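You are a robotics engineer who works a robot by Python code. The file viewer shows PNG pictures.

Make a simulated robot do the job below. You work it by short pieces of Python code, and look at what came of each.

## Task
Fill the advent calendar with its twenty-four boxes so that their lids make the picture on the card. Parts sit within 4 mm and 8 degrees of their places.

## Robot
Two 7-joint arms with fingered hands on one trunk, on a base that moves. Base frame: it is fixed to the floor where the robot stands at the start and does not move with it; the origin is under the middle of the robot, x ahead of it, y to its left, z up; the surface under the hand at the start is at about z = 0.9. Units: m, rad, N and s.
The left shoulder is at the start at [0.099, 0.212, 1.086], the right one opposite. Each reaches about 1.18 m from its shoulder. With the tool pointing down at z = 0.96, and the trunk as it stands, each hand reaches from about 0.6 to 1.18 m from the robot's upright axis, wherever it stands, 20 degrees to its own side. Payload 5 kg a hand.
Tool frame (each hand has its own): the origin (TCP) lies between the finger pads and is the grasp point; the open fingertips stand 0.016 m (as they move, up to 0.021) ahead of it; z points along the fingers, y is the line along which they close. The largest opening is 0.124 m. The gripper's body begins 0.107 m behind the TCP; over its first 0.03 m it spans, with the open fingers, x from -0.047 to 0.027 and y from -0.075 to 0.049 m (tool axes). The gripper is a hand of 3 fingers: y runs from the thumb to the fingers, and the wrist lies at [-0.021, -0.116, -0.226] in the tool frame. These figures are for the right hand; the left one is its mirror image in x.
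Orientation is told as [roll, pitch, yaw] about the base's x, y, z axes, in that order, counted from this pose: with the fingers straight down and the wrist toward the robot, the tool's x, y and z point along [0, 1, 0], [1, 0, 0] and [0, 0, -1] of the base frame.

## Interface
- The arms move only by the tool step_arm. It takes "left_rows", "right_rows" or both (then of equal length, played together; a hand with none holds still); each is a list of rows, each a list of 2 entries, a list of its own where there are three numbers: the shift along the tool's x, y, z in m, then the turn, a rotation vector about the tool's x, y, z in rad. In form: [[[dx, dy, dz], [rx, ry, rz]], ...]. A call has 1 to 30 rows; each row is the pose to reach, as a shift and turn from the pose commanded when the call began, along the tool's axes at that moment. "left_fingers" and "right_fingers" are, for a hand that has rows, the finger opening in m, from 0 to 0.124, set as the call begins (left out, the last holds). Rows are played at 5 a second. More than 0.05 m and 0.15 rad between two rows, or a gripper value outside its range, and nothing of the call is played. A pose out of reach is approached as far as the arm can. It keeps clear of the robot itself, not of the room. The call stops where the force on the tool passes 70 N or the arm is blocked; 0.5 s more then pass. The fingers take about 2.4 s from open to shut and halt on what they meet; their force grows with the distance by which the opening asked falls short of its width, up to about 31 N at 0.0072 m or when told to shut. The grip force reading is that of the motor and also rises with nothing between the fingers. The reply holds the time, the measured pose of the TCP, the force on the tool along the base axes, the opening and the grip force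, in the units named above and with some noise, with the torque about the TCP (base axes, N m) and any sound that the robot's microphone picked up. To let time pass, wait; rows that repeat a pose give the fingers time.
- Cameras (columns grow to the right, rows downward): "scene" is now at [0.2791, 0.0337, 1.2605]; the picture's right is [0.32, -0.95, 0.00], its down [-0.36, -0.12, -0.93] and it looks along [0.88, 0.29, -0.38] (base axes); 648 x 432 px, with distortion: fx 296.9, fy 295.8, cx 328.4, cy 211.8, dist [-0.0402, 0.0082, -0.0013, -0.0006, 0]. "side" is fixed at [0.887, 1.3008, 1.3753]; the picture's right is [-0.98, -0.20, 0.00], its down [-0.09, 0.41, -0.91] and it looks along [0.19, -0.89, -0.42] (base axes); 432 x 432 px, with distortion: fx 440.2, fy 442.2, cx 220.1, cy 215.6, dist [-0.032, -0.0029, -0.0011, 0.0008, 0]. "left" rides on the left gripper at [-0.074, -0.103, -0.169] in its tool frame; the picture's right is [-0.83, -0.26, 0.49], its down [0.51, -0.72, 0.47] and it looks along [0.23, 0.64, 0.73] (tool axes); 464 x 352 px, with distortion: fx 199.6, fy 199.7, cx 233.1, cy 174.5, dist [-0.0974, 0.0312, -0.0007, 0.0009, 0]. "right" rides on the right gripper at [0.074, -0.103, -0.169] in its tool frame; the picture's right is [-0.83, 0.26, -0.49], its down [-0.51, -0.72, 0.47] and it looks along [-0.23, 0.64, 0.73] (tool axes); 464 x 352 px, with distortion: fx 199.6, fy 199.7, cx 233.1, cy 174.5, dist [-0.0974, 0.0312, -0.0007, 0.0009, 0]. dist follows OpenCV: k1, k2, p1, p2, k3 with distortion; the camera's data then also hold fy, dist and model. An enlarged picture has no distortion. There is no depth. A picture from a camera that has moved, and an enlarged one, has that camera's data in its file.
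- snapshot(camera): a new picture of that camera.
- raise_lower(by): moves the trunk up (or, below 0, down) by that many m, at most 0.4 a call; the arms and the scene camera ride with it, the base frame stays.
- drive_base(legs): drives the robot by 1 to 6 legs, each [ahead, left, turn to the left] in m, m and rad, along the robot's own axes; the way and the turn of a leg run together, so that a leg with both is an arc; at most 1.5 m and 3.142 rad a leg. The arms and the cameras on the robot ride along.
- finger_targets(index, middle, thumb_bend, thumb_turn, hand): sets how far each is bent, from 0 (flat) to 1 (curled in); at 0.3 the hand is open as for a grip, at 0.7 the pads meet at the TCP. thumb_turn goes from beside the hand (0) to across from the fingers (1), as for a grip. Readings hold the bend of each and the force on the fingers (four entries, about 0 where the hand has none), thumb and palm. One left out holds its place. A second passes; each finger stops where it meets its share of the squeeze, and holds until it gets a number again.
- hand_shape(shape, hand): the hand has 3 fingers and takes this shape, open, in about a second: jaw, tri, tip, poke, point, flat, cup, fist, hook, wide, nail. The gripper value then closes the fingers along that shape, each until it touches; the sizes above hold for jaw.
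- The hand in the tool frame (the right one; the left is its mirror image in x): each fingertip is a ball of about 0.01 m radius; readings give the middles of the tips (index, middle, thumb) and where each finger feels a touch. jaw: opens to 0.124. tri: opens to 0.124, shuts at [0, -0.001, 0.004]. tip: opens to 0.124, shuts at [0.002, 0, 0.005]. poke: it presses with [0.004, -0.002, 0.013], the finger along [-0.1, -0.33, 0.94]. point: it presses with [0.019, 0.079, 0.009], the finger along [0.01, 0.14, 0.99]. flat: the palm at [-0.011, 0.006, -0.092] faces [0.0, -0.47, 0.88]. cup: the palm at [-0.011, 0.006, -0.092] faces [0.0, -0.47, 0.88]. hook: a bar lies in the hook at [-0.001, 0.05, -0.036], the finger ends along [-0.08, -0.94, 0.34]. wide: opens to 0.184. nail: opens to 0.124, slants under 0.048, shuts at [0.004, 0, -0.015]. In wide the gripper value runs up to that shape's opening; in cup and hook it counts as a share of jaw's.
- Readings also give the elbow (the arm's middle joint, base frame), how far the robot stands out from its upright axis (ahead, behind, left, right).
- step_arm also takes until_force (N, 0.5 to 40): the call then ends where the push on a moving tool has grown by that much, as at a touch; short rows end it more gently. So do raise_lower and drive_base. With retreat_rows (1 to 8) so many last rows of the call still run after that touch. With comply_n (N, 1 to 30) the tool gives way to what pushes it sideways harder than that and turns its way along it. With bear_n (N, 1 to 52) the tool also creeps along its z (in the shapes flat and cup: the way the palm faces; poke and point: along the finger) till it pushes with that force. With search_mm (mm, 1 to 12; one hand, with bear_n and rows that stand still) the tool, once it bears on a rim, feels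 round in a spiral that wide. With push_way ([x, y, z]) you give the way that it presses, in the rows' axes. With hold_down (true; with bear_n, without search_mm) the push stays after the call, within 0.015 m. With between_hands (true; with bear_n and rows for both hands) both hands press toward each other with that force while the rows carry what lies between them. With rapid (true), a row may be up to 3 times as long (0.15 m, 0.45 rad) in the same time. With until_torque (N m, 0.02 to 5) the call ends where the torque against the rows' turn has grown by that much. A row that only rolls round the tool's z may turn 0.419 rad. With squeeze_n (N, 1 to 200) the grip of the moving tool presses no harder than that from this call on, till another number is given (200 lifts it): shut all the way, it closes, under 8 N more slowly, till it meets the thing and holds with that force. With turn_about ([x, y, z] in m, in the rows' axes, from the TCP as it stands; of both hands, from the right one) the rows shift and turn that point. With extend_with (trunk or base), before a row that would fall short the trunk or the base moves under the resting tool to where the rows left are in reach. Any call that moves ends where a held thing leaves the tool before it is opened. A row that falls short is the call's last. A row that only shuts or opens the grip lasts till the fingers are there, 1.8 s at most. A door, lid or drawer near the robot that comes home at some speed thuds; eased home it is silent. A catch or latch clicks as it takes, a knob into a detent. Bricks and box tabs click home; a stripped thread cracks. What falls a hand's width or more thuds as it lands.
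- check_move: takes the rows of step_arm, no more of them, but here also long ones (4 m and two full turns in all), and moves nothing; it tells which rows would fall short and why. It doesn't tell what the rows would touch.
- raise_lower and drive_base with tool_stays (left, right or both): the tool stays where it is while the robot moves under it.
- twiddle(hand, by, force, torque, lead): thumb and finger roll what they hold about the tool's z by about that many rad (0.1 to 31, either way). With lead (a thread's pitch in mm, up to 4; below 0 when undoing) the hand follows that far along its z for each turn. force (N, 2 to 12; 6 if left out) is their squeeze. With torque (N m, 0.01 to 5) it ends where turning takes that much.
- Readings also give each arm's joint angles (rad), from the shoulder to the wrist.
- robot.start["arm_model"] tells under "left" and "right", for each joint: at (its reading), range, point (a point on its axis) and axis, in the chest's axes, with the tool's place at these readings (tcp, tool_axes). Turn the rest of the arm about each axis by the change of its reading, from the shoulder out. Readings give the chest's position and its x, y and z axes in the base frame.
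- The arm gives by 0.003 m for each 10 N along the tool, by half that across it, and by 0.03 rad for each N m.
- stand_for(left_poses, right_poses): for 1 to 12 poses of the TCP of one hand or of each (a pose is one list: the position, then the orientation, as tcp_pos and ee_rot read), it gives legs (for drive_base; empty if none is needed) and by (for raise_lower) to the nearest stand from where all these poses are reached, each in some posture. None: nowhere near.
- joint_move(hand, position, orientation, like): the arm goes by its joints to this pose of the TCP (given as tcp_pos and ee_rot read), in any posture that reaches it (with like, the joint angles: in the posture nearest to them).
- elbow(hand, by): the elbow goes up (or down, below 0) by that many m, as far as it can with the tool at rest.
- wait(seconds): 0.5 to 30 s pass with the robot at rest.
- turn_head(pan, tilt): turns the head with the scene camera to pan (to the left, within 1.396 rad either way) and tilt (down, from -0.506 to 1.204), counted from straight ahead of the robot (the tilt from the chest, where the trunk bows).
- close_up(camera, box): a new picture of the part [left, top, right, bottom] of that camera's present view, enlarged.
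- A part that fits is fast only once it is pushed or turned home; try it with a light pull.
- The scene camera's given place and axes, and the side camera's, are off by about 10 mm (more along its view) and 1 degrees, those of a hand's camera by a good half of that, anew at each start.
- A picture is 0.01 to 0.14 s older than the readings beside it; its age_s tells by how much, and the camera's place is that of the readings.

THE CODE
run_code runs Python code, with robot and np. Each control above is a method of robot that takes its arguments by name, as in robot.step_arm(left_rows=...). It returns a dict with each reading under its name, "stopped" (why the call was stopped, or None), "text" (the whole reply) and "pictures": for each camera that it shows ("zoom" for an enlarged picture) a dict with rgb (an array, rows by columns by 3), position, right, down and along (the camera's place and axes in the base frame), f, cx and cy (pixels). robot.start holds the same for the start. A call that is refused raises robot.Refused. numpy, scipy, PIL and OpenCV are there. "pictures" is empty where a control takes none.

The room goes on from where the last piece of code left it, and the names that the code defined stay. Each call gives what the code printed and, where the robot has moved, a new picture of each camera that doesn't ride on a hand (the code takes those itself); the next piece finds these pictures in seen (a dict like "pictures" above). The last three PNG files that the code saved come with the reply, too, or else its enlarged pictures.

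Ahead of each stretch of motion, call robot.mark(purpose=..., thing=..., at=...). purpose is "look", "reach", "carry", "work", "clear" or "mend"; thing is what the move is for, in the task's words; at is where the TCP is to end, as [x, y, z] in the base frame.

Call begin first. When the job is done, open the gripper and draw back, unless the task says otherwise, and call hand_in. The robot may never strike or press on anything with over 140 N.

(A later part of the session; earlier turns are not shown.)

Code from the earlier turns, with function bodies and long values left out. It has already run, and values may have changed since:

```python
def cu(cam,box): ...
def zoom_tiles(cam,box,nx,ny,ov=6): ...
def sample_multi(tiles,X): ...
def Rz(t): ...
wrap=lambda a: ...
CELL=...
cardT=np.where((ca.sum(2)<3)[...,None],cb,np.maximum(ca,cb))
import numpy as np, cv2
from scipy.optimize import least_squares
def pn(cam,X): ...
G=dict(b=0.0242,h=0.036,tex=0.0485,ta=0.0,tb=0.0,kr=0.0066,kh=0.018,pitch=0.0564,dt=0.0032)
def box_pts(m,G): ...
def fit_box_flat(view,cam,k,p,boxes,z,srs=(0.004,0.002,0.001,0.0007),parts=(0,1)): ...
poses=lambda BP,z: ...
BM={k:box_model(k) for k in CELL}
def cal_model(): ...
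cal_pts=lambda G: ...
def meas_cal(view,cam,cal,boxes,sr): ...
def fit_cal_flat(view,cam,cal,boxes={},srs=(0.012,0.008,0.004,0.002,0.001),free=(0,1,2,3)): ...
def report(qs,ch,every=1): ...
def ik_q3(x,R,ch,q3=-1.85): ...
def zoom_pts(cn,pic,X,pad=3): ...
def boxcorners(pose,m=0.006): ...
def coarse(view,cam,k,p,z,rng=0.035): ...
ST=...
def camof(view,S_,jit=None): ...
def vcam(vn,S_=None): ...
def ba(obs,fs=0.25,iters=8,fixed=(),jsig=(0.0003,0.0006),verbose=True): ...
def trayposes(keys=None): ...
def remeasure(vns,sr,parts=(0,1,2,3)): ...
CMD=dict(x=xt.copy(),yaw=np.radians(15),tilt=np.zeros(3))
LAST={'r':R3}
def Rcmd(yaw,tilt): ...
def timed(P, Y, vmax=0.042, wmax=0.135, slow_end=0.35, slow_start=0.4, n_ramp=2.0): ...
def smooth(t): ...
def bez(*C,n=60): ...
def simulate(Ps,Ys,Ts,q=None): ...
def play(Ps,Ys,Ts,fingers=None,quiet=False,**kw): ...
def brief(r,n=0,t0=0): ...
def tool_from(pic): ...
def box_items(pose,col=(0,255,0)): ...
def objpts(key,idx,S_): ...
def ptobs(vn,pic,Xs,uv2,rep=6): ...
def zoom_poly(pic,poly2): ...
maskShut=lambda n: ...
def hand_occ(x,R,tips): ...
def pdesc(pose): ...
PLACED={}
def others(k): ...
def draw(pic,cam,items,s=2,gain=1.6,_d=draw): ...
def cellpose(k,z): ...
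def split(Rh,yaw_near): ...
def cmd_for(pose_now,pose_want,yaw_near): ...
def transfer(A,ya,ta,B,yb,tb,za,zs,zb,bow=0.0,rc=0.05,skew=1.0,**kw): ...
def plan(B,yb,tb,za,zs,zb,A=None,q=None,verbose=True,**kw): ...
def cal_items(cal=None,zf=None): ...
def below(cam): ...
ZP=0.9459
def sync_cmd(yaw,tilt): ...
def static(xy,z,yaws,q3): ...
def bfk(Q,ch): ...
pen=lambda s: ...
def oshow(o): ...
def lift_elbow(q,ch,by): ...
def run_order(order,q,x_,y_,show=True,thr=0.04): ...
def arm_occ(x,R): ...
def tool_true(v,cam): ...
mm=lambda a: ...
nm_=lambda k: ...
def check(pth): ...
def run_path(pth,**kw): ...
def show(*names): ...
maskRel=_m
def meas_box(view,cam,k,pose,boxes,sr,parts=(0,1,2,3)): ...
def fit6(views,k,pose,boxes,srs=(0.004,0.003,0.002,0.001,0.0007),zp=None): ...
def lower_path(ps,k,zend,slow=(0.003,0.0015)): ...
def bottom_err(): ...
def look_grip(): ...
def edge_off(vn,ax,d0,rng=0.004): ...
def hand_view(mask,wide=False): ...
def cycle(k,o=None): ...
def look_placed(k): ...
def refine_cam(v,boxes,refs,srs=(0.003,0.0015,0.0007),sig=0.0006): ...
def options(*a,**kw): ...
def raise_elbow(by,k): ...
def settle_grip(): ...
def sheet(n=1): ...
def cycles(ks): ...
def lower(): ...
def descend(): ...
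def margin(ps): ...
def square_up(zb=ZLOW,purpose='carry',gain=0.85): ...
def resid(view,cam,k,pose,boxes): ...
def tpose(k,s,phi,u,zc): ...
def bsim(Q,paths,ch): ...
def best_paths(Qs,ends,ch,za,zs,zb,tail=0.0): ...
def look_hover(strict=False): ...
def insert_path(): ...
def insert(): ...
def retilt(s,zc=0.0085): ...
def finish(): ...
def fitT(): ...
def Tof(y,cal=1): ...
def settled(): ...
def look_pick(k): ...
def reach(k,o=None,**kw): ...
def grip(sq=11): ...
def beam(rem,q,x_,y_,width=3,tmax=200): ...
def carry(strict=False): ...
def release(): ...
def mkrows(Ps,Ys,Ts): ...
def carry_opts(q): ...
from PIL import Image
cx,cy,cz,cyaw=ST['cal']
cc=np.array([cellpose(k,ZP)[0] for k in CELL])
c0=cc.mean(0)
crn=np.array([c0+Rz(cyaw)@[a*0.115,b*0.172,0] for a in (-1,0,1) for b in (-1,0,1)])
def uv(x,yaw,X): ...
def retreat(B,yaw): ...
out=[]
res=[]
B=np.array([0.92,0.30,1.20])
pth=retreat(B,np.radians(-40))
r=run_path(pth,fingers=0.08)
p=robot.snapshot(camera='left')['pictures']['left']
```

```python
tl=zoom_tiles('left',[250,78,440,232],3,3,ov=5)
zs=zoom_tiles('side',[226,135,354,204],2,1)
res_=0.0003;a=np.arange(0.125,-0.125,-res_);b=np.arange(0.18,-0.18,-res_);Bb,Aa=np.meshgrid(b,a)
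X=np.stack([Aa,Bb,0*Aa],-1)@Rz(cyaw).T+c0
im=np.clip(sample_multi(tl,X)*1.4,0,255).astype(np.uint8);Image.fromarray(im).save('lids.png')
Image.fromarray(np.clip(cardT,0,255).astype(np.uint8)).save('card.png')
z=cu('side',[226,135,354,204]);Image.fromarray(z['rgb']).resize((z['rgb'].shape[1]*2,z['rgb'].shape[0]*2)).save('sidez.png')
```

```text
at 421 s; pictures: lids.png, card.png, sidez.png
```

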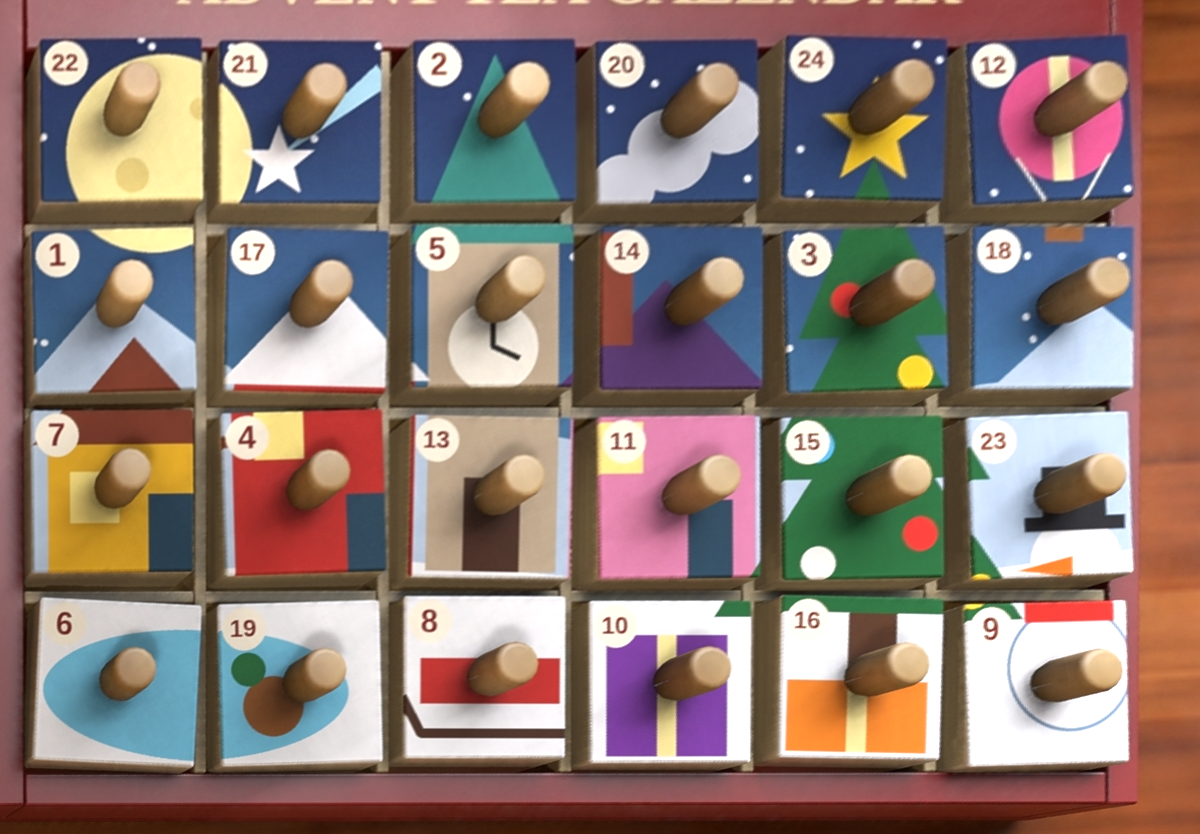

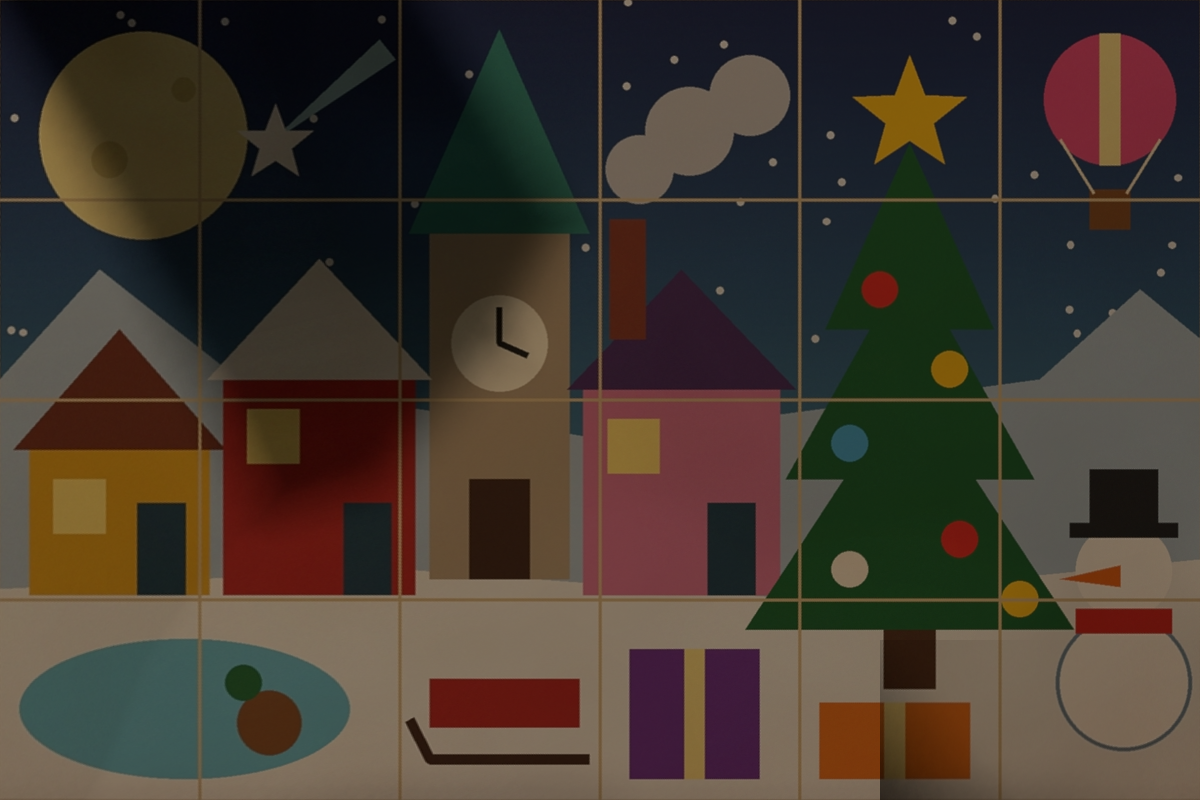

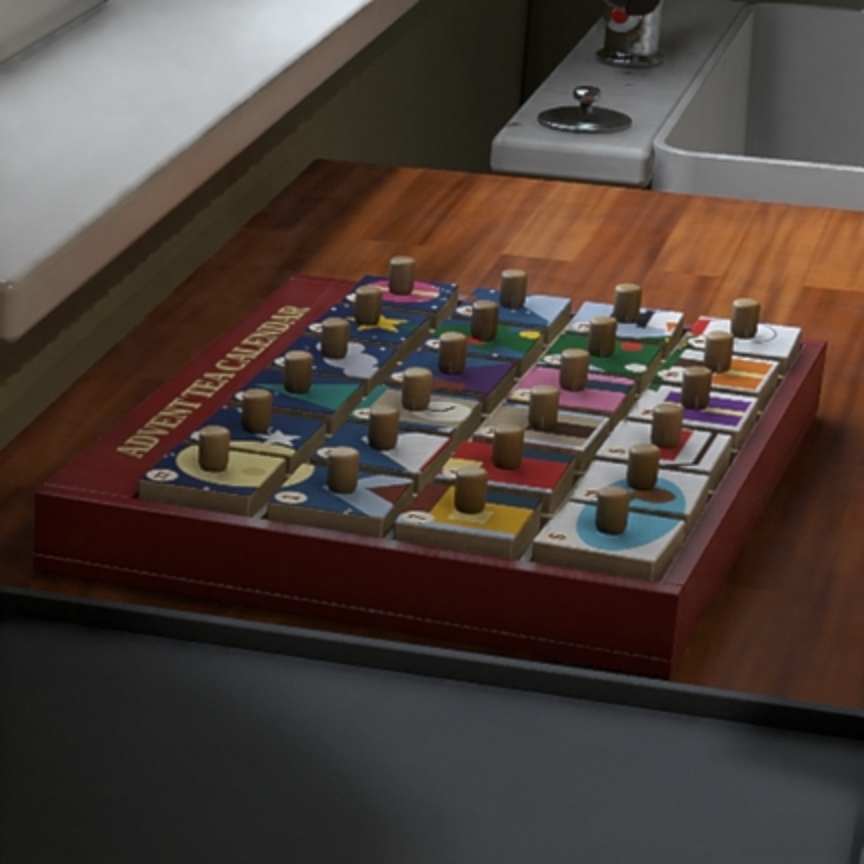

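```python
v=dict(cam='left',tiles=tl,mask=maskRel,r=LAST['r']);rows_=[]
try:
    cam=camof(v,ST);jit=np.zeros(6)
    for sr in (0.004,0.002,0.001):
        cam=camof(v,ST,jit);ms=[]
        i,um,n=meas_cal(v,cam,ST['cal'],PLACED,sr)
        if len(i): ms.append((objpts('cal',i,ST),um,n))
        for k,ps in PLACED.items():
            i,um,n=meas_box(v,cam,k,ps,PLACED,sr,(0,1))
            if len(i): ms.append((box_pts(BM[k],G)[i]@ps[1].T+ps[0],um,n))
        Xa,Ua,Na=[np.concatenate(t) for t in zip(*ms)]
        s=least_squares(lambda p:((pn(camof(v,ST,p),Xa)-Ua)*Na).sum(1)*500,jit,loss='cauchy',f_scale=0.4,x_scale=[1e-3]*6);jit=s.x
    cam=camof(v,ST,jit);print(len(Xa),np.median(abs(s.fun)).round(2),np.round(jit*1e3,1))
    for k in sorted(CELL,key=lambda k:CELL[k]):
        p,n,e=fit_box_flat(v,cam,k,np.r_[PLACED[k][0][:2],np.arctan2(PLACED[k][1][1,0],PLACED[k][1][0,0])],PLACED,ZP,srs=(0.002,0.001))
        g=cellpose(k,ZP)[0]
        rows_.append((k,np.linalg.norm(p[:2]-g[:2])*1e3,np.degrees(wrap(p[2]-cyaw)),n) if p is not None else (k,np.nan,np.nan,0))
    print('; '.join('%d: %.1fmm %.1f° n%d'%t for t in rows_))
except Exception as ex: print('ERR',repr(ex))
s0=robot.start['pictures']['side']['rgb'];s1=robot.snapshot(camera='side')['pictures']['side']['rgb']
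Image.fromarray(np.concatenate([s0,s1,((s0.astype(int)+s1)//2).astype(np.uint8)],1)).save('cmp.png')
```

```text
3081 0.15 [-2.3  0.4 -1.3 -1.3 -3.4 -0.8]
22: 1.0mm 0.8° n91; 21: 1.5mm -0.3° n109; 2: 1.0mm 0.6° n77; 20: 0.6mm 0.8° n88; 24: 0.4mm -1.2° n95; 12: 0.2mm 2.9° n106; 1: 1.4mm 1.4° n98; 17: 0.9mm -1.6° n88; 5: 0.8mm 0.1° n134; 14: 1.3mm 0.2° n62; 3: 1.0mm 1.8° n101; 18: 1.0mm 0.5° n59; 7: 2.3mm 0.7° n108; 4: 0.9mm 1.8° n97; 13: 0.7mm -1.1° n126; 11: 1.2mm 0.3° n89; 15: 1.2mm 0.8° n74; 23: 0.7mm 2.3° n104; 6: 0.4mm -3.0° n115; 19: 1.3mm 1.5° n113; 8: 2.2mm -0.2° n135; 10: 1.7mm 0.2° n128; 16: 0.9mm -1.2° n128; 9: 1.0mm 1.5° n109
at 421 s; pictures: cmp.png
```

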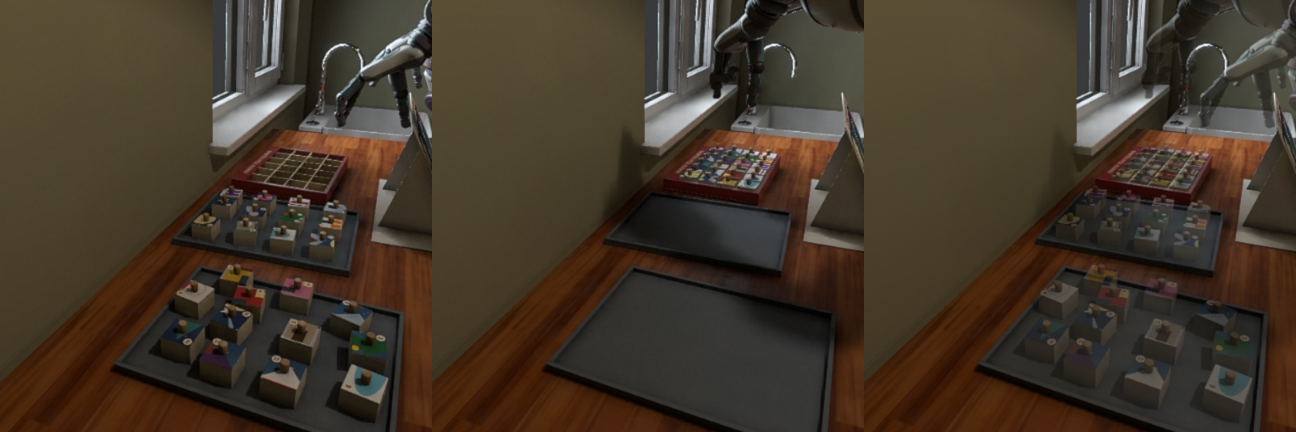

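Request:
hand_in()

```text
Handed in.
```

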